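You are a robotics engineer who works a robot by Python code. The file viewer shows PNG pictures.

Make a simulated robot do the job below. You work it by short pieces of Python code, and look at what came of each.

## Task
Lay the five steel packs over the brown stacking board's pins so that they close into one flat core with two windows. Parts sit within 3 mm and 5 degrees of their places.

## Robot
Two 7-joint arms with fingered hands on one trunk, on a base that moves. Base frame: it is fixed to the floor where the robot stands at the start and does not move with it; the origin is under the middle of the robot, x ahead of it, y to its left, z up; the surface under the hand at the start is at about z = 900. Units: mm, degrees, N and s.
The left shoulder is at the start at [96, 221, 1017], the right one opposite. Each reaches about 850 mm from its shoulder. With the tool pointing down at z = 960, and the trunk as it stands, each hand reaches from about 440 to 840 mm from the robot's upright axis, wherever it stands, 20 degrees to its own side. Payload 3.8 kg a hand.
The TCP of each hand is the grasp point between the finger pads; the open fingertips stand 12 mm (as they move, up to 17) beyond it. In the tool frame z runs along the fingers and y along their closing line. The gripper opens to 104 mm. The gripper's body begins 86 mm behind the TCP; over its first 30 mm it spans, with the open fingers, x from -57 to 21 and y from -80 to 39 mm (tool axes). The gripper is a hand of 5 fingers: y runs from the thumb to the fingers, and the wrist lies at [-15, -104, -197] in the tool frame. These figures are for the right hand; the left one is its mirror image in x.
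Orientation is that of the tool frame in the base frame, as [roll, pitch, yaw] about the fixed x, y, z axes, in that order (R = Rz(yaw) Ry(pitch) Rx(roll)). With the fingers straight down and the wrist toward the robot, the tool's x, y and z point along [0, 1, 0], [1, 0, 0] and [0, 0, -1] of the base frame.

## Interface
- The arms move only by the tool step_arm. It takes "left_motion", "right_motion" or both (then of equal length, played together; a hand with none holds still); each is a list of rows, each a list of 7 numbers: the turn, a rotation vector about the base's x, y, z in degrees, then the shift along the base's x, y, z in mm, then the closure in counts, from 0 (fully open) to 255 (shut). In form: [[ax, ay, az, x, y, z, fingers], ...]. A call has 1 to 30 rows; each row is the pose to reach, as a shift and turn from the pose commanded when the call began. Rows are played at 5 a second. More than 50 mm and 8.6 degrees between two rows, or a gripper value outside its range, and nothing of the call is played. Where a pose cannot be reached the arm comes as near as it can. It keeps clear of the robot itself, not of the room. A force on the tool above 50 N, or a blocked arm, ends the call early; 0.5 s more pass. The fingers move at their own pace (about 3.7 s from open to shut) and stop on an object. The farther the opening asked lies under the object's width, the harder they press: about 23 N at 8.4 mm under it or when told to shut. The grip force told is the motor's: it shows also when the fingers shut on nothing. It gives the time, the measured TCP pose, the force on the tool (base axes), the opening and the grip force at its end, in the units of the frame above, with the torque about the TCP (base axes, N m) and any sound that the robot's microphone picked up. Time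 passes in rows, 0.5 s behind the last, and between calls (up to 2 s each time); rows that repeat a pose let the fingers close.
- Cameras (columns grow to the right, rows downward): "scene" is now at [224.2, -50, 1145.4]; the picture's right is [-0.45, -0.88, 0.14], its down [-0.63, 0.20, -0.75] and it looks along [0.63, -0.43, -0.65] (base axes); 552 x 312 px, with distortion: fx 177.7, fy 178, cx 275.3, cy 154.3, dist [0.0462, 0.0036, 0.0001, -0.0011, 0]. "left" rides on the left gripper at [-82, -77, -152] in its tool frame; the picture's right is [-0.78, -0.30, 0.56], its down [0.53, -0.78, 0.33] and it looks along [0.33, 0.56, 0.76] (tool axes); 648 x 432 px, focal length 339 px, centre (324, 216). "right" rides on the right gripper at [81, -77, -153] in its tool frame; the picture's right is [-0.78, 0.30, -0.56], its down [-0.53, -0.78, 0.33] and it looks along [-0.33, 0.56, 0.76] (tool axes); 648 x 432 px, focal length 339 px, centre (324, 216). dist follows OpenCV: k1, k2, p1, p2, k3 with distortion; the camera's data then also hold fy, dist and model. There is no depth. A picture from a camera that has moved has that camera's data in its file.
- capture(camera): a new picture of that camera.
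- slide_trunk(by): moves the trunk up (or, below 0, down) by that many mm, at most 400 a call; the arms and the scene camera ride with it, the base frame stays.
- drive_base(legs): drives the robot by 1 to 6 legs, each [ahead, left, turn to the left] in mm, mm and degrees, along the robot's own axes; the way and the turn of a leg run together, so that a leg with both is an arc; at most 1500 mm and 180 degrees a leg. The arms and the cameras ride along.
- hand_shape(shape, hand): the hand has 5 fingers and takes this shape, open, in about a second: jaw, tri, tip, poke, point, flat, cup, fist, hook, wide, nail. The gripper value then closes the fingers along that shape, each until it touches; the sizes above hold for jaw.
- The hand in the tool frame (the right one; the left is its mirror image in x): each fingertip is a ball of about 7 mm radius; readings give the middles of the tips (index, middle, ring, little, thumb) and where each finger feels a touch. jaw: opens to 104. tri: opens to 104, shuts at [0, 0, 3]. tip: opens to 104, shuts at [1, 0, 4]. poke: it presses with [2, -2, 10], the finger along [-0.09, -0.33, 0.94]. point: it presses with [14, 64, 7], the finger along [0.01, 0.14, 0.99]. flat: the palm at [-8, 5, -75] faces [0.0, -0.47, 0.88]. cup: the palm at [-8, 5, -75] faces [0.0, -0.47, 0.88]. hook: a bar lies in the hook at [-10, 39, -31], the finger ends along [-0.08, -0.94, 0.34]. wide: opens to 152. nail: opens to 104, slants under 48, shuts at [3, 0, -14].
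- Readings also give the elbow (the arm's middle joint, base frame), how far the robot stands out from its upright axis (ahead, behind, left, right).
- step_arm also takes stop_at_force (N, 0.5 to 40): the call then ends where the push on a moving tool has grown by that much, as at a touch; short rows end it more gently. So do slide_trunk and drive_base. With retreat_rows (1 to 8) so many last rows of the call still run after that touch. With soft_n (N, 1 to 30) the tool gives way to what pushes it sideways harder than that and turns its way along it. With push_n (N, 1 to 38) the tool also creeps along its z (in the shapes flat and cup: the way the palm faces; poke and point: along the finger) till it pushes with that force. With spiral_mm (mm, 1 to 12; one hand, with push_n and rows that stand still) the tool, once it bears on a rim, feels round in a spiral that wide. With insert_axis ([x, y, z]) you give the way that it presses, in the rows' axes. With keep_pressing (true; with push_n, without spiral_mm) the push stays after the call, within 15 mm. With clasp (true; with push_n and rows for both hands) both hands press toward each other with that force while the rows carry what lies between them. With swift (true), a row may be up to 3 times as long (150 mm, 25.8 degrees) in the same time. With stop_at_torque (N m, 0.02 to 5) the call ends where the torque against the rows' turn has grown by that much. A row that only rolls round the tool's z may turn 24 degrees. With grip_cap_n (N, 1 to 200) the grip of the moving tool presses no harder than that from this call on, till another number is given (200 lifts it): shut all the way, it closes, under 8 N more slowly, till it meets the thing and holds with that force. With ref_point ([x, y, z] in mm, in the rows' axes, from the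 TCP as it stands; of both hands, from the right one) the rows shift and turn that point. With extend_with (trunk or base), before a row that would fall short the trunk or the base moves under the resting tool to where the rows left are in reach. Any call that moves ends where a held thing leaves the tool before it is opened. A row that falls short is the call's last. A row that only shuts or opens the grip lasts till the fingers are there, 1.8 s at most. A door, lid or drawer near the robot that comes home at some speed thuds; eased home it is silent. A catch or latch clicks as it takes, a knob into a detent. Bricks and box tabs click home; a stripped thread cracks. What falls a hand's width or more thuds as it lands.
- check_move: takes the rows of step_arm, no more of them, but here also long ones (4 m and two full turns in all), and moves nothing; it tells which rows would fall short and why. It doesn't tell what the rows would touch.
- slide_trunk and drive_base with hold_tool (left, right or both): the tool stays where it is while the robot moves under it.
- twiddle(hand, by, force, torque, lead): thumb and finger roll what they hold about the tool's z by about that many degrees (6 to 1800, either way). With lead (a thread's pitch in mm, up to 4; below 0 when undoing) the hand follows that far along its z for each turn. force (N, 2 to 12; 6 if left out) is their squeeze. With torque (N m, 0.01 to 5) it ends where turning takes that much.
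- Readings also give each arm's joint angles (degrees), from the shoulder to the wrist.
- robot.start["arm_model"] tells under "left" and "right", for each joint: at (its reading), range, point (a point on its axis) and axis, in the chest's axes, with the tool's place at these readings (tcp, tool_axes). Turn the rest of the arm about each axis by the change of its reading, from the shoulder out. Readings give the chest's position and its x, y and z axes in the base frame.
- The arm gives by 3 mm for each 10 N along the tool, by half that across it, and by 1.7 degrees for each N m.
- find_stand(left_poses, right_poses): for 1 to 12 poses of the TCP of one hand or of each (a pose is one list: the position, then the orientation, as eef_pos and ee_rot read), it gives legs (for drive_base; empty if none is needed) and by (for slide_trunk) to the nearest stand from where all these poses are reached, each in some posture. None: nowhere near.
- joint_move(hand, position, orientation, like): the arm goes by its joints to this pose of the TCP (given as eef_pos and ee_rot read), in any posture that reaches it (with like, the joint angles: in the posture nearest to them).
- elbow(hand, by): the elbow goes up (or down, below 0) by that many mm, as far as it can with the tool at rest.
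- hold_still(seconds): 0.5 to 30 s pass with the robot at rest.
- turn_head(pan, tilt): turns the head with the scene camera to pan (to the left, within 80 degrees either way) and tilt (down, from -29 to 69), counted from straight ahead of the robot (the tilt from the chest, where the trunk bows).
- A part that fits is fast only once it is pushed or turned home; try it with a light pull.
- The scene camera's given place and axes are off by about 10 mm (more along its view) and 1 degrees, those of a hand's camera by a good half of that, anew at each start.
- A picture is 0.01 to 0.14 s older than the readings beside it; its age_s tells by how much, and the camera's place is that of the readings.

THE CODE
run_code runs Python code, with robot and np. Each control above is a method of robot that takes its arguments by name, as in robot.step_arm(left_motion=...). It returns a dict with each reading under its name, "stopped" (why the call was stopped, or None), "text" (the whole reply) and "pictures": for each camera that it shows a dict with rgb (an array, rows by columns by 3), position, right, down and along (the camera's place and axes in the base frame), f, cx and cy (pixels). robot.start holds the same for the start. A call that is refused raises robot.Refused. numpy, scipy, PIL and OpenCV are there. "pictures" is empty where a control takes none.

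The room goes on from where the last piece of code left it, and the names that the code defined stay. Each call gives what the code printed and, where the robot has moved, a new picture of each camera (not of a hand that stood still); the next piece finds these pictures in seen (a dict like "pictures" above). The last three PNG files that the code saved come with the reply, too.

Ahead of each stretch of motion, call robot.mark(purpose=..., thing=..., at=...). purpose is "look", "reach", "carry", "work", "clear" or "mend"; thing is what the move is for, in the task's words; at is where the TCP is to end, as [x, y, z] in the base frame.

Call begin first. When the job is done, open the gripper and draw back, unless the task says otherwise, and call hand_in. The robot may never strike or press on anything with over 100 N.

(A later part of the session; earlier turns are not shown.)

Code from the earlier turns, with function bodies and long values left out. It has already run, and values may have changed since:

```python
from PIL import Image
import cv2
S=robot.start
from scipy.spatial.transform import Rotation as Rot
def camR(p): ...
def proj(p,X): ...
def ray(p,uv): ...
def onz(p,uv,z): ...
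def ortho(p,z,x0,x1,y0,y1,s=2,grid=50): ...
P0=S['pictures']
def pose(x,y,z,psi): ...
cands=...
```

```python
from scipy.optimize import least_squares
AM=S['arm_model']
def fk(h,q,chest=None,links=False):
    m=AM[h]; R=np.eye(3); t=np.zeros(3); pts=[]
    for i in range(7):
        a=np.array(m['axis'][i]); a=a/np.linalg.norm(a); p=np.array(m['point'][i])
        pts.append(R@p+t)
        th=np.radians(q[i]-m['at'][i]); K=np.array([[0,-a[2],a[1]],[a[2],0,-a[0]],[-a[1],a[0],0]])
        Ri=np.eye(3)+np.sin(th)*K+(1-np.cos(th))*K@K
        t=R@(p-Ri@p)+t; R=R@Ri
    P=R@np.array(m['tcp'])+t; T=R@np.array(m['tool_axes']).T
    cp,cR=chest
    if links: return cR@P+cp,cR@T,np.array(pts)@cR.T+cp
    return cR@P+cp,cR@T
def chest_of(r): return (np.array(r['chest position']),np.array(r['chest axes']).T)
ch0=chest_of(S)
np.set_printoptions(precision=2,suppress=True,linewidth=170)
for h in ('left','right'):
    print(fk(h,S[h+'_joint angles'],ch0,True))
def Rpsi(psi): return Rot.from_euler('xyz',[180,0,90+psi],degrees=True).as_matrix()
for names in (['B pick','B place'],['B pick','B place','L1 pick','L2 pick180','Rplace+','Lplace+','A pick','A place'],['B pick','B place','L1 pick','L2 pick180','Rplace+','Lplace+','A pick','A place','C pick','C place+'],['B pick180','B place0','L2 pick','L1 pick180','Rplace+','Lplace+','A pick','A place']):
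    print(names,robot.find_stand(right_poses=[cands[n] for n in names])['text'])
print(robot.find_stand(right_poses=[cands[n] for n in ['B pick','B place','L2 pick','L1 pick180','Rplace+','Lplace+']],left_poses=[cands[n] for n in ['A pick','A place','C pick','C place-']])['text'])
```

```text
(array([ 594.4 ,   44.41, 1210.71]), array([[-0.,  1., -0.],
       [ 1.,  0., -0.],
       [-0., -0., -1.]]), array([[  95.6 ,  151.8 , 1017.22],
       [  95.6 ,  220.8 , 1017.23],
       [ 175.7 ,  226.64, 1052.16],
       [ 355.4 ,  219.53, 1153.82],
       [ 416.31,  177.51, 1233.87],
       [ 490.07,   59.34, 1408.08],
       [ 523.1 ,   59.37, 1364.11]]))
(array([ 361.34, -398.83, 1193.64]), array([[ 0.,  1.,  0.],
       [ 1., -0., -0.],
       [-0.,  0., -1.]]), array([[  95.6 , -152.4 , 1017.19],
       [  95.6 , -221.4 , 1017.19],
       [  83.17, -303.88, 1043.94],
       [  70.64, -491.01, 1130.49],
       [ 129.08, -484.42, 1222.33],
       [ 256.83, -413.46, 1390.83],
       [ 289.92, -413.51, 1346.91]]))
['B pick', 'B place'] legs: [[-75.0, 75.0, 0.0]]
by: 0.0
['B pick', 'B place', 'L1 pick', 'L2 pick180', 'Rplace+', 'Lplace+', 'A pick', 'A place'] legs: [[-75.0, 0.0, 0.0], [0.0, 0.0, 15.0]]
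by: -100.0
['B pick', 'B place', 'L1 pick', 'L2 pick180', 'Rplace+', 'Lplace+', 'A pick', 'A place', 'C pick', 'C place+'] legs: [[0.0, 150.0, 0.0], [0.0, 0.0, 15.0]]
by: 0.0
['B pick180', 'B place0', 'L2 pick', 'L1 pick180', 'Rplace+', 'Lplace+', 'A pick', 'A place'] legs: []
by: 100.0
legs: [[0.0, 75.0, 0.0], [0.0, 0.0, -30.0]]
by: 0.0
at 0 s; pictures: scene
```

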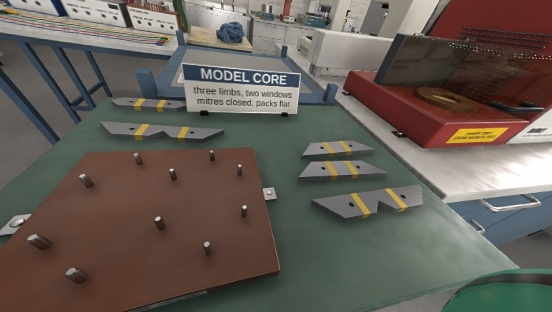

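```python
def ik(h,P,T,chest,q0,w=0.0,iters=60):
    rg=np.array(AM[h]['range']); q=np.array(q0,float)
    m=AM[h]
    for it in range(iters):
        R=np.eye(3); t=np.zeros(3); pts=[];axs=[]
        for i in range(7):
            a=np.array(m['axis'][i]); a=a/np.linalg.norm(a); p=np.array(m['point'][i])
            pts.append(R@p+t); axs.append(R@a)
            th=np.radians(q[i]-m['at'][i]); K=np.array([[0,-a[2],a[1]],[a[2],0,-a[0]],[-a[1],a[0],0]])
            Ri=np.eye(3)+np.sin(th)*K+(1-np.cos(th))*K@K
            t=R@(p-Ri@p)+t; R=R@Ri
        cp,cR=chest
        Pc=cR@(R@np.array(m['tcp'])+t)+cp; Tc=cR@R@np.array(m['tool_axes']).T
        pts=np.array(pts)@cR.T+cp; axs=np.array(axs)@cR.T
        e=np.r_[P-Pc,200*Rot.from_matrix(T@Tc.T).as_rotvec()]
        J=np.r_[np.cross(axs,Pc-pts).T,200*axs.T]
        Ji=J.T@np.linalg.inv(J@J.T+100*np.eye(6))
        lo=q-rg[:,0]; hi=rg[:,1]-q
        g=(np.exp(-lo/12)-np.exp(-hi/12))*w
        dq=np.degrees(Ji@e)+(np.eye(7)-np.linalg.pinv(J)@J)@g*(1 if it<iters-8 else 0)
        dq*=min(1,20/max(1e-9,np.abs(dq).max()))
        q=np.clip(q+dq,rg[:,0],rg[:,1])
    return q,np.linalg.norm(e),min((q-rg[:,0]).min(),(rg[:,1]-q).min()),pts
rng=np.random.default_rng(0)
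def best(h,v,chest,n=5):
    P=np.array(v[:3],float); T=Rot.from_euler('xyz',v[3:],degrees=True).as_matrix(); out=None
    seeds=[S[h+'_joint angles'],[40,50,0,90,60,-60,0],[40,50,0,90,60,-60,100],[40,50,0,90,60,-60,-100],[70,60,-20,90,100,-60,0]]
    for s in seeds[:n]:
        q,e,mg,pts=ik(h,P,T,chest,s,w=25,iters=45)
        if e<2 and (out is None or mg>out[1]): out=(q,mg,pts[3])
    return out
def mkchest(dz,tilt,dx=0,dy=0,hd=0,cx=None):
    Rz=Rot.from_euler('z',hd,degrees=True).as_matrix()
    cx=57.8*tilt/17.6 if cx is None else cx
    return (Rz@np.array([cx,0,1029+dz])+[dx,dy,0],Rz@Rot.from_euler('y',tilt,degrees=True).as_matrix())
import time
t0=time.time()
for ch in [(0,17.6),(120,17.6),(200,17.6),(200,0),(300,0)]:
    print('chest',ch); c=mkchest(*ch)
    for h,ns in (('right',['B pick','B place','B pick180','B place0','L1 pick','L2 pick','L1 pick180','L2 pick180','Rplace+','Lplace+','Lplace-','C pick','C place+']),('left',['A pick','A place','C pick','C place-'])):
        for n in ns:
            o=best(h,cands[n],c,3)
            print('  ',h,n,None if o is None else (np.round(o[0]).tolist(),round(o[1]),np.round(o[2]).tolist()))
print(time.time()-t0)
```

```text
chest (0, 17.6)
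   right B pick None
   right B place ([115.0, 26.0, -81.0, 107.0, 138.0, -94.0, -79.0], 21, [368.0, -321.0, 1060.0])
   right B pick180 None
   right B place0 ([148.0, 20.0, -91.0, 136.0, 96.0, -95.0, 127.0], 8, [314.0, -292.0, 1200.0])
   right L1 pick None
   right L2 pick ([-11.0, 75.0, 53.0, 135.0, 71.0, -89.0, 42.0], 9, [86.0, -509.0, 963.0])
   right L1 pick180 ([-6.0, 122.0, 24.0, 107.0, 143.0, -106.0, -135.0], 9, [187.0, -461.0, 1159.0])
   right L2 pick180 ([-18.0, 129.0, 29.0, 89.0, 140.0, -111.0, -150.0], 4, [231.0, -438.0, 1161.0])
   right Rplace+ ([-15.0, 113.0, 51.0, 133.0, 128.0, -53.0, -23.0], 11, [184.0, -481.0, 1120.0])
   right Lplace+ ([101.0, 26.0, -66.0, 111.0, 87.0, -75.0, 8.0], 33, [370.0, -323.0, 998.0])
   right Lplace- ([151.0, -20.0, -122.0, 68.0, 142.0, -110.0, 168.0], 3, [298.0, -99.0, 1191.0])
   right C pick ([111.0, 1.0, -77.0, 46.0, 51.0, -84.0, 61.0], 24, [387.0, -197.0, 1044.0])
   right C place+ ([94.0, 43.0, -57.0, 125.0, 94.0, -78.0, 3.0], 19, [322.0, -404.0, 979.0])
   left A pick ([107.0, 24.0, -74.0, 93.0, 63.0, -80.0, 47.0], 35, [374.0, 313.0, 1021.0])
   left A place ([122.0, 28.0, -85.0, 115.0, 70.0, -85.0, 75.0], 29, [359.0, 331.0, 1085.0])
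   left C pick ([107.0, 7.0, -68.0, 52.0, 60.0, -73.0, 25.0], 30, [389.0, 231.0, 1023.0])
   left C place- ([98.0, 35.0, -62.0, 112.0, 108.0, -80.0, -26.0], 32, [348.0, 368.0, 990.0])
chest (120, 17.6)
   right B pick None
   right B place ([104.0, 27.0, -89.0, 111.0, 123.0, -86.0, -84.0], 29, [369.0, -327.0, 1119.0])
   right B pick180 ([35.0, 89.0, -23.0, 128.0, 116.0, -109.0, -125.0], 6, [126.0, -513.0, 1131.0])
   right B place0 ([136.0, 11.0, -107.0, 140.0, 77.0, -90.0, 142.0], 4, [356.0, -248.0, 1270.0])
   right L1 pick None
   right L2 pick ([-18.0, 64.0, 38.0, 138.0, 51.0, -77.0, 41.0], 6, [48.0, -491.0, 1031.0])
   right L1 pick180 ([114.0, 74.0, -102.0, 109.0, 119.0, -107.0, -126.0], 8, [202.0, -495.0, 1144.0])
   right L2 pick180 ([128.0, 64.0, -120.0, 91.0, 120.0, -108.0, -143.0], 7, [244.0, -472.0, 1175.0])
   right Rplace+ ([48.0, 61.0, -31.0, 137.0, 86.0, -74.0, -17.0], 7, [196.0, -470.0, 1019.0])
   right Lplace+ ([80.0, 26.0, -66.0, 114.0, 69.0, -72.0, 3.0], 30, [344.0, -326.0, 1022.0])
   right Lplace- None
   right C pick ([97.0, 2.0, -75.0, 50.0, 39.0, -78.0, 65.0], 25, [385.0, -204.0, 1093.0])
   right C place+ ([68.0, 43.0, -53.0, 128.0, 74.0, -75.0, -4.0], 16, [285.0, -403.0, 1006.0])
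   left A pick ([88.0, 24.0, -72.0, 95.0, 46.0, -75.0, 47.0], 40, [361.0, 314.0, 1054.0])
   left A place ([97.0, 28.0, -83.0, 118.0, 47.0, -87.0, 75.0], 26, [363.0, 332.0, 1090.0])
   left C pick ([94.0, 9.0, -68.0, 55.0, 51.0, -64.0, 28.0], 32, [382.0, 239.0, 1077.0])
   left C place- ([78.0, 36.0, -62.0, 116.0, 92.0, -77.0, -32.0], 28, [322.0, 372.0, 1027.0])
chest (200, 17.6)
   right B pick None
   right B place ([93.0, 26.0, -91.0, 108.0, 112.0, -84.0, -88.0], 31, [361.0, -325.0, 1147.0])
   right B pick180 ([42.0, 85.0, -43.0, 125.0, 104.0, -102.0, -129.0], 13, [134.0, -510.0, 1185.0])
   right B place0 ([-6.0, -9.0, -55.0, 137.0, -56.0, -98.0, 37.0], 7, [-1.0, -152.0, 949.0])
   right L1 pick None
   right L2 pick ([-20.0, 60.0, 25.0, 134.0, 38.0, -66.0, 42.0], 10, [33.0, -480.0, 1094.0])
   right L1 pick180 ([92.0, 72.0, -90.0, 106.0, 110.0, -101.0, -130.0], 14, [208.0, -490.0, 1186.0])
   right L2 pick180 ([110.0, 63.0, -110.0, 88.0, 113.0, -102.0, -146.0], 13, [253.0, -469.0, 1213.0])
   right Rplace+ ([29.0, 53.0, -25.0, 134.0, 72.0, -73.0, -26.0], 10, [159.0, -448.0, 1042.0])
   right Lplace+ ([67.0, 26.0, -65.0, 112.0, 59.0, -69.0, -3.0], 32, [312.0, -323.0, 1047.0])
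   right Lplace- None
   right C pick ([89.0, -0.0, -74.0, 45.0, 33.0, -71.0, 66.0], 23, [376.0, -192.0, 1134.0])
   right C place+ ([52.0, 41.0, -51.0, 125.0, 63.0, -72.0, -12.0], 19, [246.0, -393.0, 1033.0])
   left A pick ([78.0, 23.0, -72.0, 92.0, 37.0, -69.0, 46.0], 46, [344.0, 309.0, 1088.0])
   left A place ([83.0, 28.0, -84.0, 115.0, 33.0, -83.0, 73.0], 29, [345.0, 331.0, 1107.0])
   left C pick ([87.0, 7.0, -70.0, 51.0, 47.0, -56.0, 28.0], 30, [374.0, 229.0, 1123.0])
   left C place- ([65.0, 35.0, -60.0, 113.0, 82.0, -75.0, -39.0], 31, [293.0, 366.0, 1056.0])
chest (200, 0)
   right B pick None
   right B place ([78.0, 23.0, -94.0, 95.0, 115.0, -86.0, -97.0], 29, [314.0, -307.0, 1168.0])
   right B pick180 ([62.0, 76.0, -80.0, 112.0, 105.0, -102.0, -132.0], 13, [128.0, -498.0, 1189.0])
   right B place0 ([91.0, 17.0, -112.0, 130.0, 48.0, -97.0, 130.0], 14, [327.0, -281.0, 1224.0])
   right L1 pick ([-29.0, 63.0, 10.0, 138.0, 28.0, -72.0, 57.0], 6, [1.0, -483.0, 1102.0])
   right L2 pick ([-16.0, 72.0, 2.0, 123.0, 40.0, -61.0, 50.0], 21, [43.0, -500.0, 1137.0])
   right L1 pick180 ([85.0, 62.0, -104.0, 91.0, 113.0, -99.0, -136.0], 16, [202.0, -465.0, 1209.0])
   right L2 pick180 ([91.0, 51.0, -113.0, 70.0, 116.0, -102.0, -153.0], 13, [245.0, -430.0, 1221.0])
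   right Rplace+ ([20.0, 46.0, -30.0, 121.0, 72.0, -76.0, -32.0], 23, [136.0, -423.0, 1039.0])
   right Lplace+ ([56.0, 24.0, -69.0, 99.0, 66.0, -63.0, -11.0], 45, [276.0, -313.0, 1082.0])
   right Lplace- ([93.0, -22.0, -119.0, 50.0, 107.0, -106.0, 171.0], 1, [301.0, -88.0, 1228.0])
   right C pick None
   right C place+ ([37.0, 35.0, -49.0, 113.0, 65.0, -72.0, -20.0], 31, [208.0, -370.0, 1040.0])
   left A pick ([65.0, 17.0, -74.0, 75.0, 42.0, -61.0, 40.0], 40, [303.0, 280.0, 1115.0])
   left A place ([66.0, 25.0, -83.0, 104.0, 35.0, -76.0, 67.0], 39, [294.0, 319.0, 1121.0])
   left C pick None
   left C place- ([53.0, 31.0, -63.0, 99.0, 87.0, -73.0, -47.0], 42, [259.0, 349.0, 1082.0])
chest (300, 0)
   right B pick ([-43.0, 11.0, 18.0, 137.0, 14.0, -60.0, 9.0], 7, [-133.0, -285.0, 1100.0])
   right B place ([64.0, 20.0, -92.0, 85.0, 102.0, -85.0, -103.0], 30, [294.0, -292.0, 1202.0])
   right B pick180 ([45.0, 69.0, -74.0, 102.0, 95.0, -95.0, -137.0], 20, [140.0, -483.0, 1242.0])
   right B place0 ([-6.0, 7.0, -51.0, 119.0, -33.0, -92.0, 59.0], 23, [28.0, -235.0, 1036.0])
   right L1 pick ([-27.0, 39.0, 1.0, 126.0, 11.0, -64.0, 42.0], 18, [-35.0, -407.0, 1115.0])
   right L2 pick ([-14.0, 45.0, -1.0, 113.0, 24.0, -59.0, 33.0], 31, [17.0, -429.0, 1123.0])
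   right L1 pick180 ([64.0, 56.0, -91.0, 81.0, 103.0, -94.0, -141.0], 21, [210.0, -446.0, 1247.0])
   right L2 pick180 ([71.0, 45.0, -98.0, 57.0, 104.0, -99.0, -158.0], 14, [253.0, -406.0, 1250.0])
   right Rplace+ ([12.0, 43.0, -33.0, 111.0, 66.0, -66.0, -42.0], 33, [112.0, -408.0, 1115.0])
   right Lplace+ ([40.0, 19.0, -63.0, 90.0, 57.0, -59.0, -22.0], 42, [233.0, -289.0, 1120.0])
   right Lplace- None
   right C pick None
   right C place+ ([27.0, 32.0, -50.0, 103.0, 58.0, -64.0, -30.0], 41, [175.0, -355.0, 1106.0])
   left A pick ([58.0, 13.0, -77.0, 63.0, 37.0, -49.0, 40.0], 36, [289.0, 257.0, 1179.0])
   left A place ([54.0, 23.0, -84.0, 94.0, 23.0, -67.0, 66.0], 46, [269.0, 306.0, 1168.0])
   left C pick None
   left C place- ([45.0, 28.0, -66.0, 90.0, 81.0, -66.0, -57.0], 49, [238.0, 335.0, 1145.0])
2.981811761856079
at 0 s; pictures: none, as the robot has not moved
```

```python
plan=[('right','B pick'),('right','B place'),('right','L2 pick'),('right','Rplace+'),('right','L1 pick180'),('right','Lplace+'),('left','A pick'),('left','A place'),('left','C pick'),('left','C place-')]
t0=time.time()
for dz,tilt in [(100,10),(200,17.6),(200,8),(200,0),(280,17.6),(280,3),(340,0)]:
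    for dx,dy,hd in [(0,0,0),(0,0,-13),(0,0,-25),(0,0,-35),(-20,60,-25),(-120,0,0)]:
        c=mkchest(dz,tilt,dx,dy,hd)
        ms=[best(h,cands[n],c,3) for h,n in plan]
        print(dz,tilt,(dx,dy,hd),[None if o is None else round(o[1]) for o in ms])
def tri(obs):
    A=np.zeros((3,3));b=np.zeros(3)
    for p,uv in obs:
        d=ray(p,uv)[0];M=np.eye(3)-np.outer(d,d);A+=M;b+=M@p['position']
    X=np.linalg.solve(A,b); return X,[np.round(proj(p,X)-uv,1) for p,uv in obs]
print('sign top left',tri([(P0['left'],np.array([1472,452])/3),(P0['scene'],np.array([545,187])/3)]))
print('sign bot left',tri([(P0['left'],np.array([1547,640])/3),(P0['scene'],np.array([561,337])/3)]))
```

```text
100 10 (0, 0, 0) [None, 27, 10, 12, 8, 34, 41, 30, 27, 34]
100 10 (0, 0, -13) [None, 24, 19, 23, 12, 32, 37, 18, 45, 21]
100 10 (0, 0, -25) [None, None, 30, 35, None, 18, 29, 8, 43, 11]
100 10 (0, 0, -35) [6, None, 38, 38, None, 5, 21, 0, 44, 4]
100 10 (-20, 60, -25) [7, None, 40, 38, None, 25, 36, 19, 44, 20]
100 10 (-120, 0, 0) [2, 19, 35, 39, 7, 39, 26, 38, None, 35]
200 17.6 (0, 0, 0) [None, 31, 10, 10, 14, 32, 46, 29, 30, 31]
200 17.6 (0, 0, -13) [None, 29, 18, 21, 18, 33, 38, 17, 52, 19]
200 17.6 (0, 0, -25) [None, None, 28, 33, None, 18, 27, 7, 51, 10]
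200 17.6 (0, 0, -35) [6, None, 37, 38, None, 5, 20, None, 48, 4]
200 17.6 (-20, 60, -25) [6, None, 37, 38, None, 25, 37, 17, 51, 18]
200 17.6 (-120, 0, 0) [2, 25, 33, 37, 14, 40, 30, 42, None, 39]
200 8 (0, 0, 0) [None, 30, 15, 17, 15, 39, 43, 35, 20, 38]
200 8 (0, 0, -13) [None, 28, 25, 28, 18, 32, 46, 23, 48, 26]
200 8 (0, 0, -25) [4, None, 35, 39, None, 17, 35, 13, 54, 16]
200 8 (0, 0, -35) [12, None, 45, 38, None, 4, 26, 5, 56, 9]
200 8 (-20, 60, -25) [13, None, 45, 42, None, 24, 45, 24, 55, 25]
200 8 (-120, 0, 0) [8, 23, 40, 42, 13, 37, 20, 40, None, 39]
200 0 (0, 0, 0) [None, 29, 21, 23, 16, 45, 40, 39, None, 42]
200 0 (0, 0, -13) [1, 26, 31, 34, 17, 30, 49, 29, 42, 32]
200 0 (0, 0, -25) [10, None, 42, 43, None, 16, 41, 19, 57, 22]
200 0 (0, 0, -35) [17, None, 49, 36, None, 3, 32, 11, 57, 15]
200 0 (-20, 60, -25) [18, None, 51, 40, None, 22, 48, 30, 50, 31]
200 0 (-120, 0, 0) [14, 20, 47, 42, 10, 33, None, 37, None, 38]
280 17.6 (0, 0, 0) [None, 32, 18, 18, 19, 39, 44, 35, 24, 38]
280 17.6 (0, 0, -13) [1, 29, 25, 28, 22, 32, 45, 24, 50, 26]
280 17.6 (0, 0, -25) [7, None, 35, 39, None, 17, 34, 14, 60, 17]
280 17.6 (0, 0, -35) [14, None, 44, 38, None, 4, 27, 8, 55, 12]
280 17.6 (-20, 60, -25) [15, None, 44, 44, None, 24, 44, 24, 59, 25]
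280 17.6 (-120, 0, 0) [11, 26, 40, 43, 18, 38, 24, 40, None, 44]
280 3 (0, 0, 0) [3, 30, 27, 28, 20, 43, 38, 45, None, 47]
280 3 (0, 0, -13) [9, 26, 36, 39, 20, 30, 57, 34, 38, 37]
280 3 (0, 0, -25) [16, None, 46, 45, None, 15, 46, 24, 61, 27]
280 3 (0, 0, -35) [23, None, 49, 34, None, 1, 38, 17, 66, 20]
280 3 (-20, 60, -25) [24, None, 57, 44, 0, 21, 55, 35, 43, 36]
280 3 (-120, 0, 0) [20, 23, 52, 47, 13, 32, None, 35, None, 37]
340 0 (0, 0, 0) [14, 30, 37, 38, 22, 40, 32, 44, None, 49]
340 0 (0, 0, -13) [20, 23, 47, 49, 21, 26, 52, 44, None, 47]
340 0 (0, 0, -25) [27, None, 56, 41, None, 11, 57, 34, 45, 37]
340 0 (0, 0, -35) [34, None, 45, 30, None, None, 48, 27, 60, 30]
340 0 (-20, 60, -25) [35, None, 55, 43, None, 16, 58, 45, None, 46]
340 0 (-120, 0, 0) [30, 20, 63, 51, None, 24, None, 29, None, 29]
sign top left (array([ 726.92,  -88.01, 1001.44]), [array([-4.9,  3.4]), array([ 2.7, -0.3])])
sign bot left (array([690.67, -77.6 , 894.15]), [array([-5.7,  3.5]), array([ 3.3, -0.6])])
at 0 s; pictures: none, as the robot has not moved
```

```python
DB=[]
def keep(cam,p,tag):
    DB.append(dict(cam=cam,p=p,tag=tag)); return len(DB)-1
for k in ('scene','right','left'): keep(k,P0[k],'start')
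def brief(r,h=None):
    for k,v in r.items():
        if k in('text','pictures','arm_model'): continue
        if h and k.startswith('left' if h=='right' else 'right'): continue
        print(k,v)
robot.mark(purpose='reach',thing='steel packs (raise the trunk to reach them from above)',at=[363,-399,1192])
r=robot.slide_trunk(by=335,hold_tool='both'); brief(r); last=r
```

```text
stopped None
clock 5.8
left_eef_pos [594.7, 43.5, 1209.0]
left_ee_rot [-179.9, 0.1, 89.9]
left_contact_force [0.4, 0.5, -0.2]
left_ft_torque [-0.03, 0.0, 0.0]
left_gripper_width 103.8
left_grip_force 0.1
left_shape jaw
left_fingertips [[-5.8, 57.8, 3.2], [11.0, 58.4, 3.7], [27.9, 59.8, -0.1], [42.8, 57.1, -19.5], [0.2, -58.7, 2.1]]
left_joint angles [72.0, 19.7, -60.1, 81.9, 39.5, -86.5, 49.6]
left_elbow [281.1, 295.3, 1302.1]
right_eef_pos [361.4, -398.7, 1192.7]
right_ee_rot [-179.9, 0.0, 90.0]
right_contact_force [-0.3, -0.2, -0.5]
right_ft_torque [0.0, -0.02, 0.01]
right_gripper_width 103.6
right_grip_force 0.1
right_shape jaw
right_fingertips [[6.8, 58.7, 2.5], [-10.6, 59.4, 3.8], [-26.8, 58.6, -0.3], [-43.3, 57.2, -18.7], [0.2, -59.3, 1.3]]
right_joint angles [-4.3, 39.7, 34.2, 130.8, 51.1, -99.8, 5.2]
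right_elbow [14.7, -421.2, 1161.0]
trunk travel left (down, up) [-448.0, 8.0]
robot x, y, heading [-2.3, -2.1, -0.2]
stands out [671.0, 327.0, 373.0, 489.0]
chest position [-29.3, -0.2, 1378.8]
chest axes [[1.0, 0.0, -0.0004], [0.0, 1.0, 0.0001], [0.0004, -0.0001, 1.0]]
head pan, tilt [-28.2, 25.0]
at 6 s; pictures: scene
```

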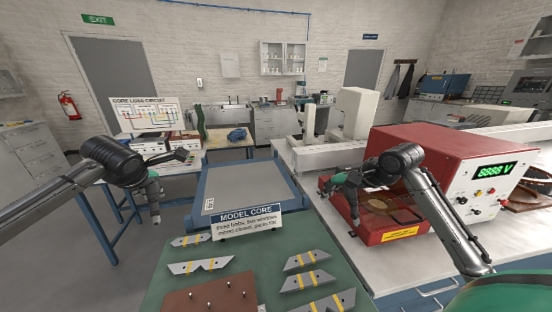

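```python
keep('scene',seen['scene'],'up')
robot.mark(purpose='look',thing='stacking board and steel packs',at=[361,-399,1193])
r=robot.turn_head(pan=-15,tilt=55); last=r
p=r['pictures']['scene']; keep('scene',p,'updown'); print({a:b for a,b in p.items() if a!='rgb'})
def save(p,name,s=3,box=None):
    im=Image.fromarray(p['rgb'])
    if box: im=im.crop(box)
    im.resize((int(im.width*s),int(im.height*s)),Image.BICUBIC).save(name)
save(p,'s.png')
ch=chest_of(r)
for h,n in plan+[('right','A pick'),('right','A place'),('right','L1 pick'),('right','L2 pick180')]:
    o=best(h,cands[n],ch,5); print('  ',h,n,None if o is None else (np.round(o[0]).tolist(),round(o[1]),np.round(o[2]).tolist()))
```

```text
Traceback (most recent call last):
  File "code8", line 5, in <module>
    p=r['pictures']['scene']; keep('scene',p,'updown'); print({a:b for a,b in p.items() if a!='rgb'})
      ~~~~~~~~~~~~~^^^^^^^^^
KeyError: 'scene'
at 7 s; pictures: scene
```

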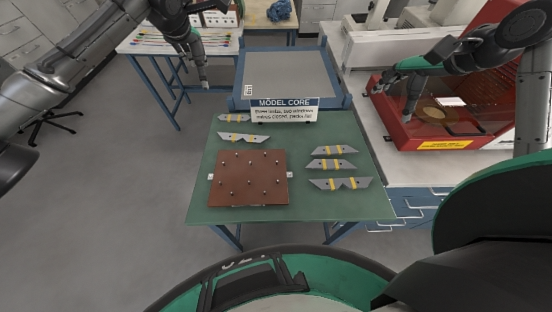

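```python
p=seen['scene']; keep('scene',p,'updown'); print({a:b for a,b in p.items() if a!='rgb'})
def save(p,name,s=3,box=None):
    im=Image.fromarray(p['rgb'])
    if box: im=im.crop(box)
    im.resize((int(im.width*s),int(im.height*s)),Image.BICUBIC).save(name)
save(p,'s.png',7,(180,90,400,230))
ch=chest_of(last)
for h,n in plan+[('right','A pick'),('right','A place'),('right','L1 pick'),('right','L2 pick180')]:
    o=best(h,cands[n],ch,5); print('  ',h,n,None if o is None else (np.round(o[0]).tolist(),round(o[1]),np.round(o[2]).tolist()))
c=robot.capture(camera='right'); print(c.keys()); print(c['text']); print({a:b for a,b in c['pictures']['right'].items() if a!='rgb'})
```

```text
{'position': array([  78.2,  -20.9, 1489.5]), 'right': array([-0.26, -0.97,  0.  ]), 'down': array([-0.79,  0.21, -0.57]), 'along': array([ 0.55, -0.15, -0.82]), 'f': 177.7, 'cx': 275.3, 'cy': 154.3, 'fy': 178.0, 'dist': array([ 0.05,  0.  ,  0.  , -0.  ,  0.  ]), 'model': 'radial', 'age_s': 0.028}
   right B pick ([-36.0, 14.0, 12.0, 125.0, 11.0, -54.0, 13.0], 19, [-133.0, -297.0, 1134.0])
   right B place ([60.0, 14.0, -91.0, 70.0, 100.0, -85.0, -113.0], 30, [261.0, -262.0, 1231.0])
   right L2 pick ([-7.0, 23.0, 5.0, 100.0, 16.0, -58.0, 12.0], 44, [9.0, -337.0, 1109.0])
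   right Rplace+ ([15.0, 37.0, -36.0, 98.0, 66.0, -63.0, -50.0], 46, [97.0, -382.0, 1149.0])
   right L1 pick180 ([61.0, 45.0, -90.0, 64.0, 101.0, -93.0, -148.0], 22, [208.0, -408.0, 1268.0])
   right Lplace+ ([45.0, 16.0, -71.0, 75.0, 65.0, -49.0, -29.0], 39, [223.0, -274.0, 1183.0])
   left A pick ([58.0, 2.0, -78.0, 39.0, 43.0, -37.0, 30.0], 25, [261.0, 200.0, 1228.0])
   left A place ([51.0, 18.0, -83.0, 81.0, 21.0, -58.0, 63.0], 41, [236.0, 282.0, 1201.0])
   left C pick None
   left C place- ([45.0, 22.0, -67.0, 75.0, 84.0, -63.0, -67.0], 45, [217.0, 306.0, 1188.0])
   right A pick ([56.0, -3.0, -74.0, 37.0, 18.0, -58.0, 76.0], 20, [255.0, -178.0, 1222.0])
   right A place ([39.0, 18.0, -68.0, 84.0, 6.0, -76.0, 77.0], 39, [198.0, -288.0, 1163.0])
   right L1 pick ([-19.0, 19.0, 4.0, 114.0, 5.0, -60.0, 23.0], 30, [-51.0, -319.0, 1109.0])
   right L2 pick180 ([57.0, 2.0, 63.0, 24.0, -60.0, -107.0, 166.0], 6, [263.0, -259.0, 1234.0])
dict_keys(['stopped', 'text', 'taken', 'pictures'])
taken
{'position': array([ 285.9, -317.4, 1346.4]), 'right': array([ 0.3 , -0.78,  0.56]), 'down': array([-0.78, -0.54, -0.33]), 'along': array([ 0.56, -0.33, -0.76]), 'f': 339.2, 'cx': 324.0, 'cy': 216.0, 'age_s': 0.036}
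at 7 s; pictures: s.png
```

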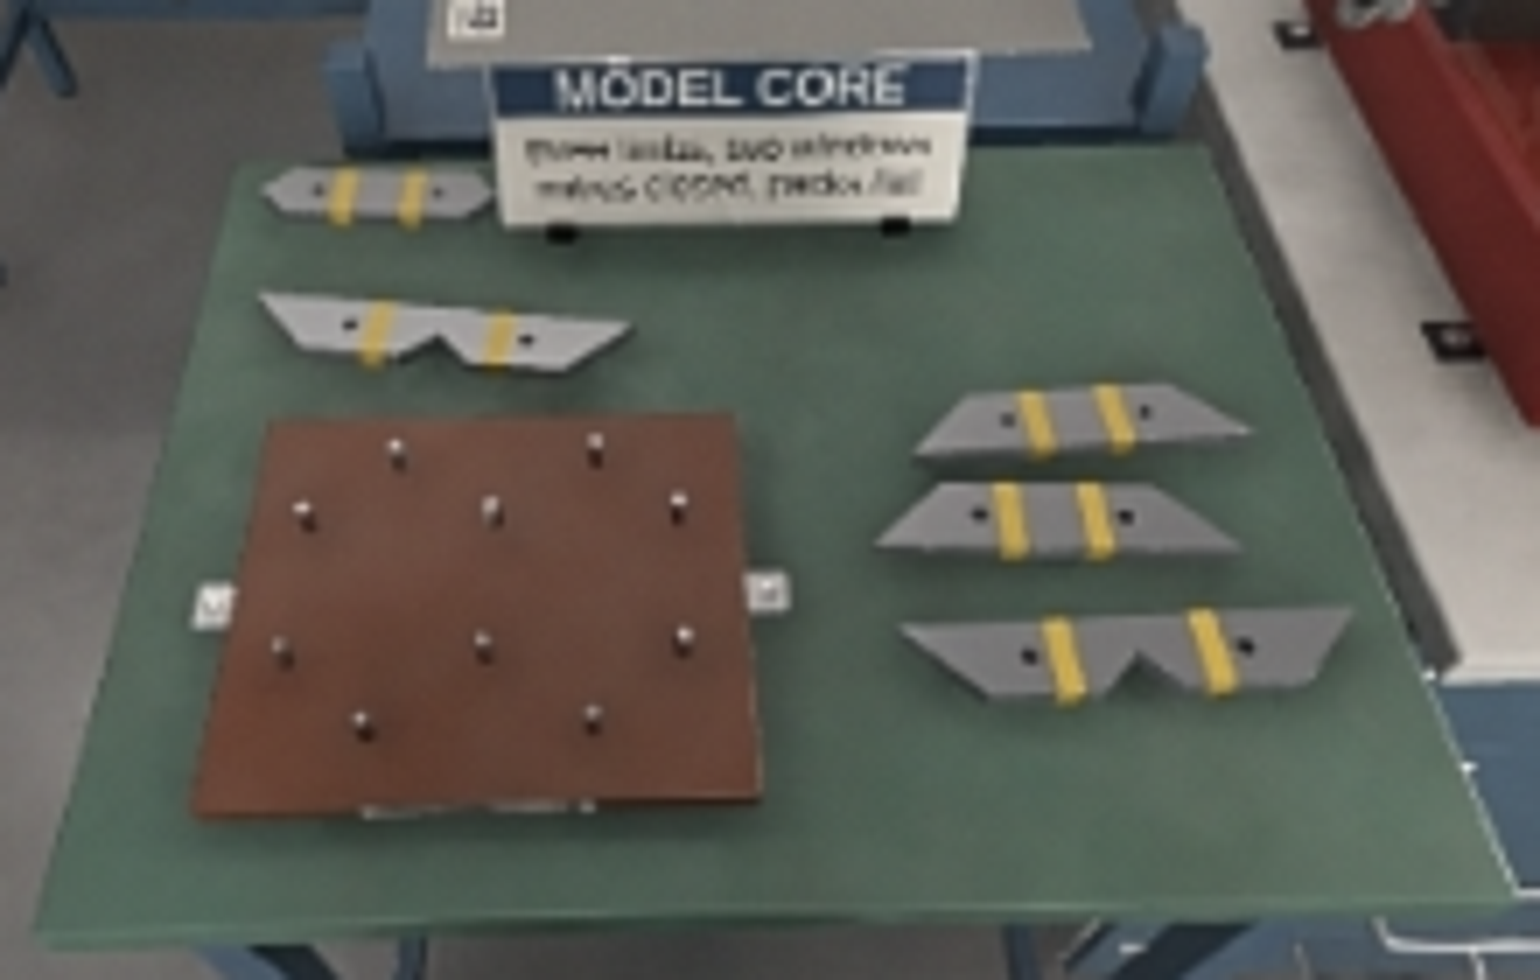

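```python
from scipy import ndimage as ndi
def refine(p,uv,rad,dark=True):
    g=p['rgb'].astype(float)
    g=g.mean(2) if dark else g[...,1:].mean(2)
    uv=np.array(uv,float)
    for it in range(5):
        s=np.arange(-rad,rad+.01,0.25); U,V=np.meshgrid(uv[0]+s,uv[1]+s)
        I=ndi.map_coordinates(g,[V,U],order=1); M=(U-uv[0])**2+(V-uv[1])**2<=rad**2
        if dark: I=-I
        ring=M&((U-uv[0])**2+(V-uv[1])**2>(0.8*rad)**2)
        bg=np.median(I[ring]); pk=I[M].max(); th=bg+(0.4 if dark else 0.55)*(pk-bg)
        W=np.clip((I-th)/(0.25*(pk-bg)),0,1)*M
        uv=np.array([(W*U).sum(),(W*V).sum()])/W.sum()
    return uv
OBS=[]
def addobs(i,d,s,off=(0,0),rad=None,sig=None):
    for n,uv in d.items():
        uv=(np.array(uv,float)+.5)/s-.5+off; sg=0.6
        if n[0]=='h': uv=refine(DB[i]['p'],uv,rad,True); sg=0.3
        if n[0]=='p': uv=refine(DB[i]['p'],uv,rad,False); sg=0.4
        OBS.append((i,n,uv,sig or sg))
print([(i,d['cam'],d['tag']) for i,d in enumerate(DB)])
addobs(0,dict(pFL=(408,464),pFR=(636,454),pLF=(247,527),pLN=(97,712),pCF=(516,510),pCN=(473,655),pRF=(719,497),pRN=(735,620),pNL=(213,818),pNR=(622,733),
  hAL=(396,386),hAR=(576,397),hCL=(393,304),hCR=(507,311),h2L=(966,443),h2R=(1052,437),h1L=(969,505),h1R=(1074,501),hBL=(1054,613),hBR=(1209,590)),3,rad=4)
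addobs(1,dict(hAR=(93,87),h2L=(511,694),h2R=(662,818),h1L=(322,760),h1R=(485,909),hBL=(116,973),hBR=(401,1171)),3,rad=8)
addobs(2,dict(hCL=(1241,663),hCR=(1412,614),hAL=(1387,895),hAR=(1705,867),pFL=(1596,1184)),3,rad=6.5)
addobs(4,dict(pFL=(395,447),pFR=(595,441),pLF=(301,509),pLN=(279,645),pCF=(491,504),pCN=(482,640),pRF=(678,499),pRN=(685,634),pNL=(359,720),pNR=(592,713),
  hAL=(350,324),hAR=(527,340),hCL=(318,189),hCR=(438,192),h2L=(1007,419),h2R=(1146,412),h1L=(980,513),h1R=(1126,516),hBL=(1030,656),hBR=(1246,646)),7,(180,90),rad=2.25)
CAMS=['scene','right','left']; CAL={c:np.zeros(6) for c in CAMS}
def corr(p,c,cal=None):
    v=CAL[c] if cal is None else cal
    R=camR(p); u,_,vt=np.linalg.svd(R); R=u@vt
    R2=R@Rot.from_rotvec(np.radians(v[3:])).as_matrix()
    q=dict(p); q['position']=p['position']+R@v[:3]; q['right'],q['down'],q['along']=R2.T
    return q
def ba():
    names=sorted({o[1] for o in OBS}); ix={n:i for i,n in enumerate(names)}
    X0=np.zeros((len(names),2))
    for i,n,uv,sg in OBS: X0[ix[n]]=onz(DB[i]['p'],uv,910)[0,:2]
    def res(x):
        out=[]; cal={c:x[6*i:6*i+6] for i,c in enumerate(CAMS)}; zh,zp=x[18:20]; X=x[20:].reshape(-1,2)
        ps={i:corr(DB[i]['p'],DB[i]['cam'],cal[DB[i]['cam']]) for i in {o[0] for o in OBS}}
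        for i,n,uv,sg in OBS: out+=list((proj(ps[i],np.r_[X[ix[n]],zh if n[0]=='h' else zp])-uv)/sg)
        out+=list(cal['scene']/[7,7,12,.7,.7,.7])+list(cal['right']/[4,4,6,.4,.4,.4])+list(cal['left']/[4,4,6,.4,.4,.4])
        return np.array(out)
    s=least_squares(res,np.r_[np.zeros(18),910,932,X0.ravel()],loss='soft_l1')
    sd=np.sqrt(np.diag(np.linalg.inv(s.jac.T@s.jac)))
    print('rms',np.sqrt(np.mean(s.fun**2)));print(s.x[:18].reshape(3,6),s.x[18:20]);print(sd[:22])
    for i,c in enumerate(CAMS): CAL[c]=s.x[6*i:6*i+6]
    return {n:np.r_[s.x[20+2*i:22+2*i],s.x[18] if n[0]=='h' else s.x[19]] for n,i in ix.items()}
PT=ba()
def pair(a,b):
    d=PT[a]-PT[b]; print(a,b,(PT[a]+PT[b])/2,'len %.1f psi %.1f'%(np.linalg.norm(d),np.degrees(np.arctan2(d[1],d[0]))-90))
for k in 'ABC12': pair('h'+k+'L','h'+k+'R')
for a,b in (('FL','FR'),('NL','NR'),('LF','LN'),('CF','CN'),('RF','RN'),('LF','RF'),('LN','RN'),('FL','NL'),('FR','NR')): pair('p'+a,'p'+b)
```

```text
[(0, 'scene', 'start'), (1, 'right', 'start'), (2, 'left', 'start'), (3, 'scene', 'up'), (4, 'scene', 'updown')]
rms 1.6531221422537656
[[ 3.71 -2.46 -1.2   0.45  0.13  0.36]
 [ 1.57  1.3   2.69 -0.52  0.27  0.  ]
 [-3.69  3.33  1.08 -0.09 -0.08  0.29]] [912.47 935.19]
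[3.61 4.62 3.56 0.15 0.15 0.15 3.29 3.49 3.22 0.31 0.41 0.24 4.49 4.2  3.56 0.36 0.35 0.32 4.46 4.63 3.19 3.53]
hAL hAR [601.47 -20.24 912.47] len 109.8 psi -21.6
hBL hBR [ 293.23 -329.93  912.47] len 109.8 psi -12.2
hCL hCR [735.38  -2.22 912.47] len 80.0 psi -17.0
h1L h1R [ 379.8  -324.51  912.47] len 79.8 psi -16.2
h2L h2R [ 439.09 -367.12  912.47] len 79.8 psi -11.1
pFL pFR [493.   -37.65 935.19] len 110.0 psi -13.8
pNL pNR [337.76   0.86 935.19] len 110.1 psi -14.0
pLF pLN [439.66  78.8  935.19] len 80.2 psi -104.0
pCF pCN [415.45 -18.33 935.19] len 80.0 psi -103.9
pRF pRN [ 391.19 -115.55  935.19] len 79.8 psi -103.9
pLF pRF [454.25 -28.   935.19] len 200.2 psi -14.1
pLN pRN [376.6   -8.75 935.19] len 200.4 psi -13.9
pFL pNL [428.61  35.02 935.19] len 159.7 psi -104.0
pFR pNR [402.16 -71.81 935.19] len 160.2 psi -103.9
at 7 s; pictures: none, as the robot has not moved
```

```python
for i,n,uv,sg in OBS:
    e=proj(corr(DB[i]['p'],DB[i]['cam']),PT[n])-uv
    if np.abs(e).max()>0.5: print(i,n,e)
def meas(r,h): return np.array(r[h+'_eef_pos'],float),Rot.from_euler('xyz',r[h+'_ee_rot'],degrees=True).as_matrix()
CMD={h:meas(last,h) for h in ('left','right')}; GR={'left':0,'right':0}
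def torows(h,poses,grips,base=None):
    p0,R0=base or CMD[h]
    return [list(map(float,np.r_[np.degrees(Rot.from_matrix(R@R0.T).as_rotvec()),np.array(P)-p0,g])) for (P,R),g in zip(poses,grips)]
def line(a,b,v=35,w=7,n=None,ease=True):
    (p0,R0),(p1,R1)=a,b; p1=np.array(p1,float)
    rv=Rot.from_matrix(R1@R0.T).as_rotvec()
    k=1.35 if ease else 1
    n=n or max(1,int(np.ceil(k*max(np.linalg.norm(p1-p0)/v,np.degrees(np.linalg.norm(rv))/w))))
    t=np.arange(1,n+1)/n
    if ease: t=0.3*t+0.7*(3*t*t-2*t**3)
    return [(p0+(p1-p0)*s,Rot.from_rotvec(rv*s).as_matrix()@R0) for s in t]
def show(r,h):
    P,R=meas(r,h)
    print(h,'t',r['clock'],'pos',P,'rot',r[h+'_ee_rot'],'F',r[h+'_contact_force'],'M',r[h+'_ft_torque'],'w',r[h+'_gripper_width'],'gf',r[h+'_grip_force'],'stopped',r['stopped'])
def play(h,poses,grips=None,tag='',**kw):
    global last
    if grips is None: grips=GR[h]
    if np.isscalar(grips): grips=[grips]*len(poses)
    r=robot.step_arm(**{h+'_motion':torows(h,poses,grips)},**kw); last=r
    GR[h]=grips[-1]
    CMD[h]=meas(r,h) if (r['stopped'] or 'push_n' in kw or 'soft_n' in kw) else poses[-1]
    show(r,h); return r
def snap(h,tag):
    p=robot.capture(camera=h)['pictures'][h]; i=keep(h,p,tag); DB[i]['r']={k:v for k,v in last.items() if k!='pictures'}; print('DB',i,h,tag); return i
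def ey(psi): return np.array([np.cos(np.radians(psi)),np.sin(np.radians(psi)),0])
def ex(psi): return ey(psi+90)
Bc=np.array([293.2,-329.9,0]); psiB=-12.2
gB=Bc+8.5*ey(psiB)
path=[(gB+[0,0,1040],Rpsi(psiB)),(gB+[0,0,915],Rpsi(psiB)),(gB+[0,0,980],Rpsi(psiB))]
for t in np.linspace(0,1,9)[1:]:
    path.append((gB*(1-t)+np.array([329.5,3,0])*t+[60*np.sin(np.pi*t),0,990],Rpsi(psiB+t*178.2)))
path.append((np.array([329.5,3,927]),Rpsi(166)))
print(robot.check_move(right_motion=torows('right',path,[0]*len(path)))['text'])
```

```text
0 hCR [-0.35  5.38]
every row is in reach
right fingertips at the last pose, as now bent (base frame): [[270.0, 11.0, 924.0], [274.0, 28.0, 923.0], [278.0, 44.0, 927.0], [283.0, 59.0, 946.0], [385.0, -11.0, 925.0]]
at 7 s; pictures: scene
```

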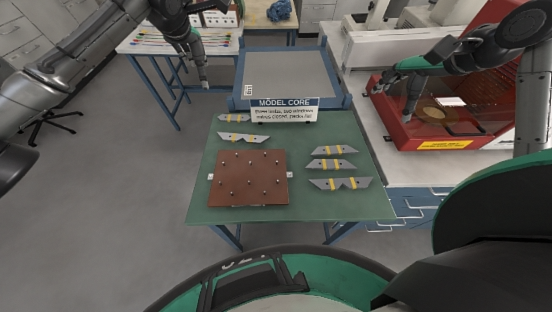

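```python
OBS[:]=[o for o in OBS if not (o[0]==0 and o[1]=='hCR')]
def cnt(w): return int(round(255*(1-w/104)))
robot.mark(purpose='reach',thing='steel pack (near yoke)',at=[float(gB[0]),float(gB[1]),917])
ps=line(CMD['right'],(gB+[0,0,975],Rpsi(psiB)),v=32)
r=play('right',ps,np.minimum(cnt(46),np.arange(1,len(ps)+1)*16).tolist())
brief(r,'right')
i=snap('right','overB'); save(DB[i]['p'],'r.png')
```

```text
right t 9.8 pos [ 301.9 -334.7  973.3] rot [179.9, -0.2, 77.8] F [-1.5, -0.6, -0.7] M [0.03, 0.0, -0.02] w 43.6 gf 0.1 stopped None
stopped None
clock 9.8
right_eef_pos [301.9, -334.7, 973.3]
right_ee_rot [179.9, -0.2, 77.8]
right_contact_force [-1.5, -0.6, -0.7]
right_ft_torque [0.03, 0.0, -0.02]
right_gripper_width 43.6
right_grip_force 0.1
right_shape jaw
right_fingertips [[5.3, 28.4, 3.5], [-10.3, 29.5, 4.3], [-27.0, 30.7, 0.1], [-42.7, 32.8, -12.4], [0.7, -28.8, 2.9]]
right_joint angles [-34.9, 12.6, 18.1, 134.0, 15.4, -65.0, 9.1]
right_elbow [-126.6, -295.5, 1129.5]
right joints allow a turn about the tool's z of [40.0, -230.0]
trunk travel left (down, up) [-448.0, 8.0]
robot x, y, heading [-2.3, -2.1, -0.2]
stands out [671.0, 327.0, 373.0, 400.0]
chest position [-29.2, -0.2, 1378.5]
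chest axes [[1.0, 0.0, -0.0005], [0.0, 1.0, 0.0001], [0.0005, -0.0001, 1.0]]
head pan, tilt [-15.0, 55.0]
DB 5 right overB
at 10 s; pictures: scene, right, r.png
```

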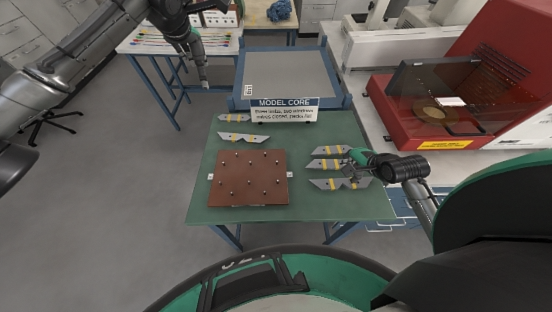

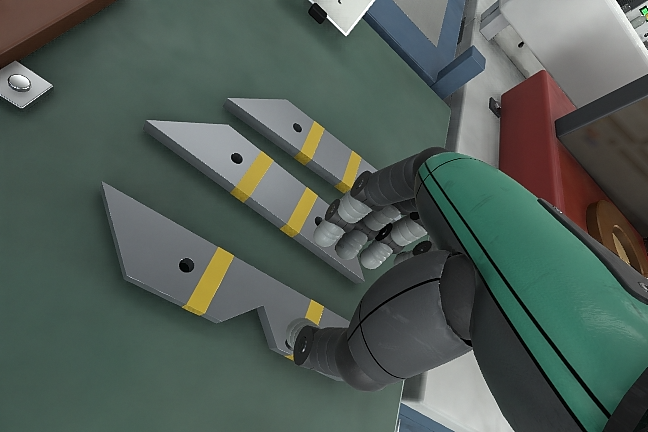

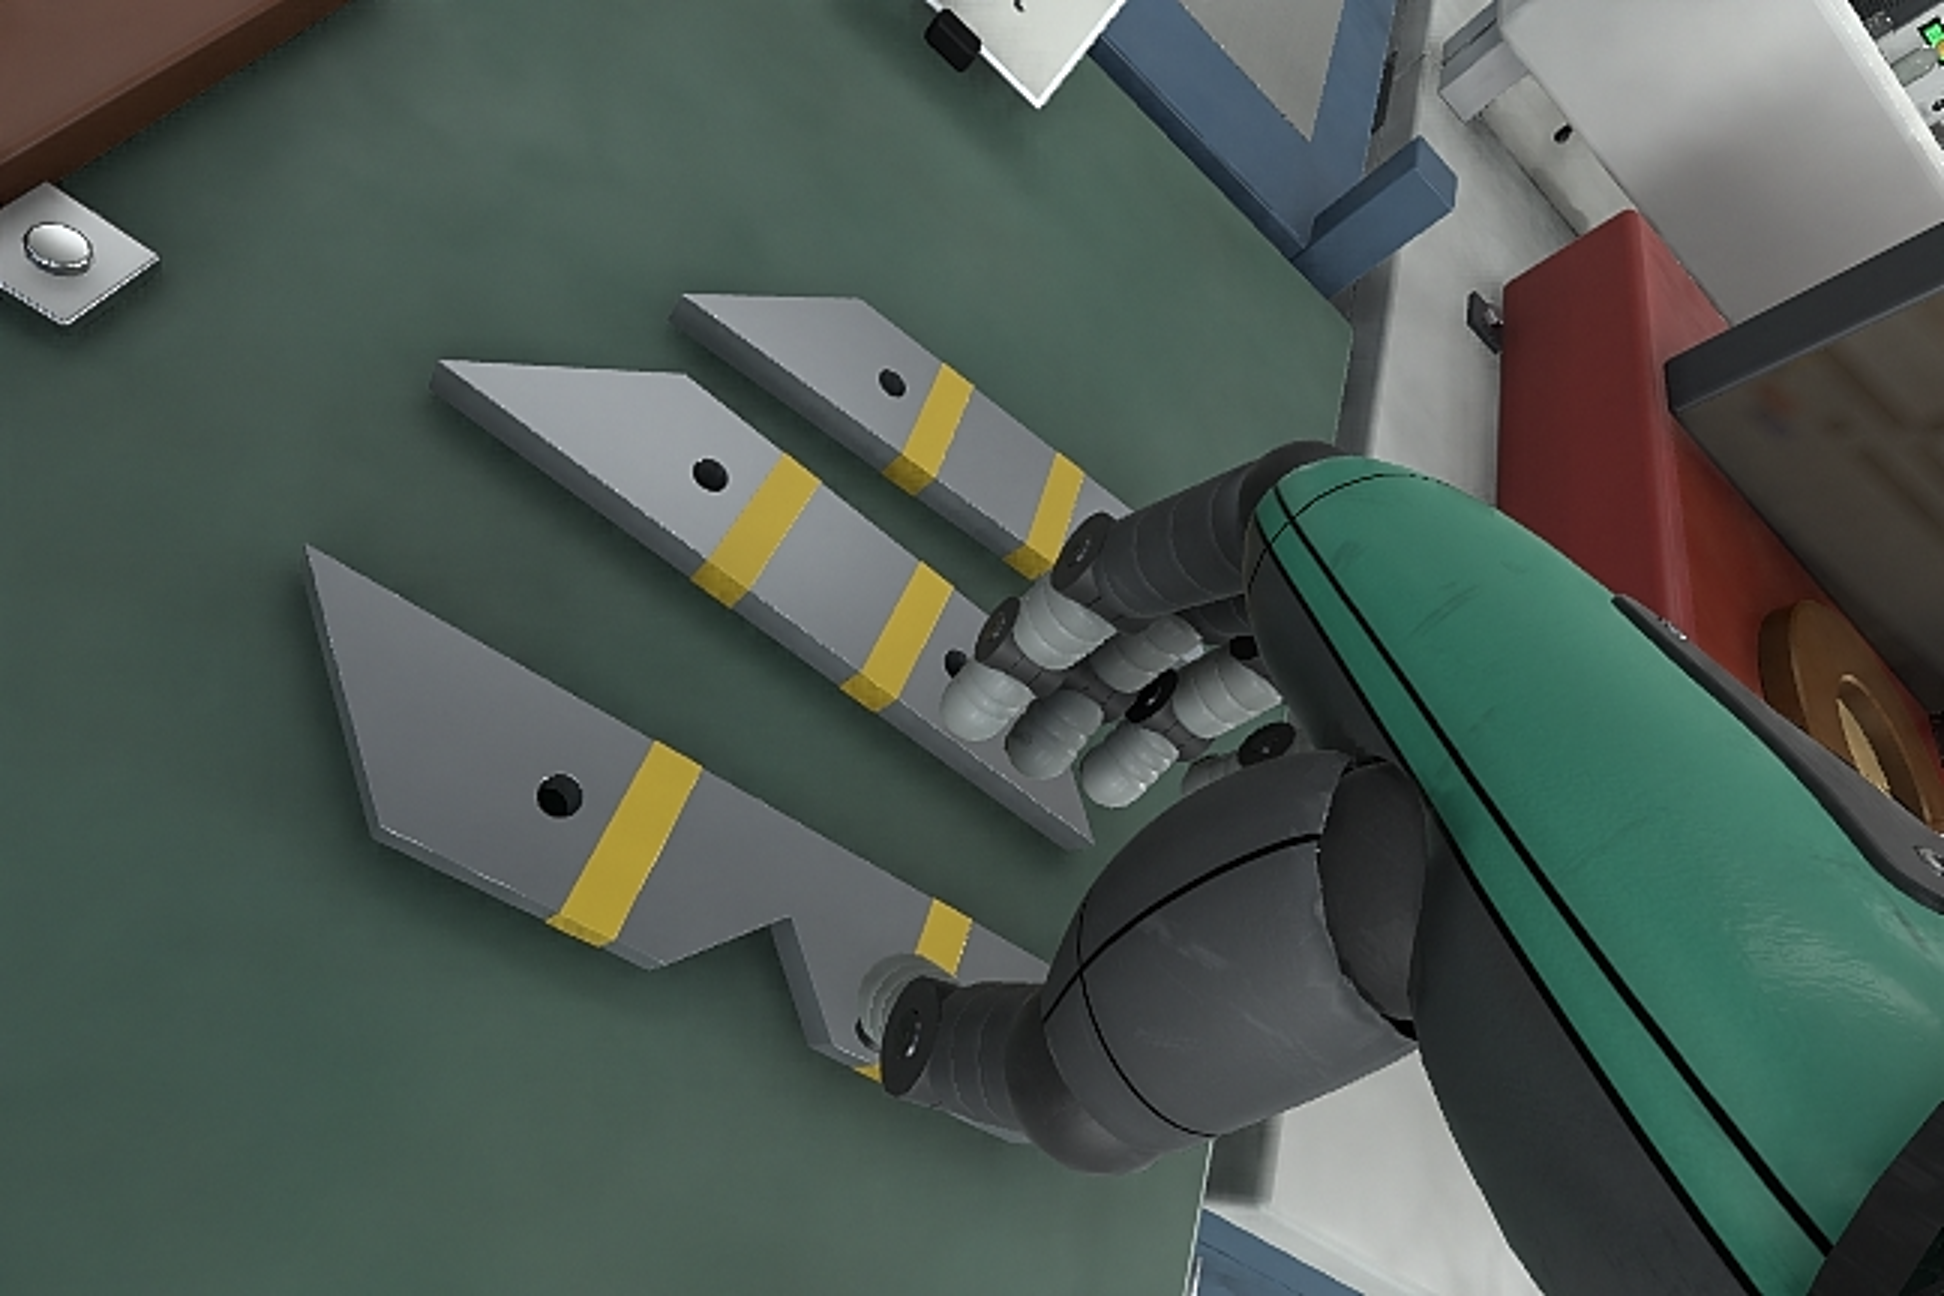

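```python
i=snap('right','overB2'); print(DB[5]['p']['position'],DB[6]['p']['position'],DB[5]['p']['along']*100,DB[6]['p']['along']*100)
for d in (DB[5],dict(p=P0['right'],r=S)):
    P,R=meas(d['r'],'right'); print(R.T@(d['p']['position']-P), (R.T@camR(d['p'])).ravel()*100)
addobs(5,dict(hBL=(559,795),h1L=(710,474),h2L=(892,382)),3,rad=11)
PT=ba()
for k in 'ABC12': pair('h'+k+'L','h'+k+'R')
pair('pCF','pCN')
SH={'Y':np.array([(120,20),(-120,20),(-80,-20),(-20,-20),(0,0),(20,-20),(80,-20)],float),
    'L':np.array([(100,-20),(60,20),(-60,20),(-100,-20)],float),
    'C':np.array([(80,0),(60,20),(-60,20),(-80,0),(-60,-20),(60,-20)],float)}
KIND={'A':'Y','B':'Y','C':'C','1':'L','2':'L'}; HS={'Y':55,'L':40,'C':40}
def packpose(k):
    a,b=PT['h'+k+'L'],PT['h'+k+'R']; d=a-b
    return np.r_[(a+b)[:2]/2,np.degrees(np.arctan2(d[1],d[0]))-90]
def loc2w(ps,ab,z):
    ab=np.atleast_2d(ab); return np.array([ps[0],ps[1],z])+ab[:,:1]*ex(ps[2])+ab[:,1:2]*ey(ps[2])
zt=PT['hBL'][2]
x0,x1,y0,y1,s=240,490,-470,-190,5
im=ortho(corr(DB[5]['p'],'right'),zt,x0,x1,y0,y1,s)
for k in 'B12':
    W=loc2w(packpose(k),SH[KIND[k]],zt); cv2.polylines(im,[np.round(np.c_[(y1-W[:,1])*s,(x1-W[:,0])*s]).astype(np.int32)],True,(255,0,0),1)
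Image.fromarray(im).save('o.png')
```

```text
DB 6 right overB2
[ 246.  -239.1 1125.2] [ 246.  -239.1 1125.2] [ 47.49 -44.23 -76.07] [ 47.49 -44.23 -76.07]
[  82.16  -74.58 -151.74] [-77.57 -53.5  -33.46  29.57 -77.66  55.63 -55.76  33.27  76.05]
[  81.1   -75.97 -152.07] [-77.54 -53.48 -33.59  29.53 -77.72  55.57 -55.83  33.17  76.05]
rms 0.2706784641420807
[[ 3.28 -3.62 -0.4   0.47  0.16  0.43]
 [ 1.69  1.54  3.13 -0.42  0.34  0.14]
 [-3.62  2.14  2.41 -0.08 -0.1   0.25]] [913.01 935.6 ]
[2.66 3.6  3.36 0.13 0.15 0.13 2.7  3.2  2.86 0.22 0.18 0.15 4.14 3.42 3.17 0.33 0.35 0.31 3.53 3.78 2.64 3.  ]
hAL hAR [603.14 -20.63 913.01] len 109.6 psi -21.6
hBL hBR [ 294.53 -329.92  913.01] len 109.6 psi -12.3
hCL hCR [736.69  -2.51 913.01] len 79.6 psi -17.2
h1L h1R [ 381.02 -324.63  913.01] len 79.7 psi -16.4
h2L h2R [ 440.23 -367.2   913.01] len 79.8 psi -11.2
pCF pCN [417.13 -18.67 935.6 ] len 80.1 psi -104.0
at 10 s; pictures: o.png
```

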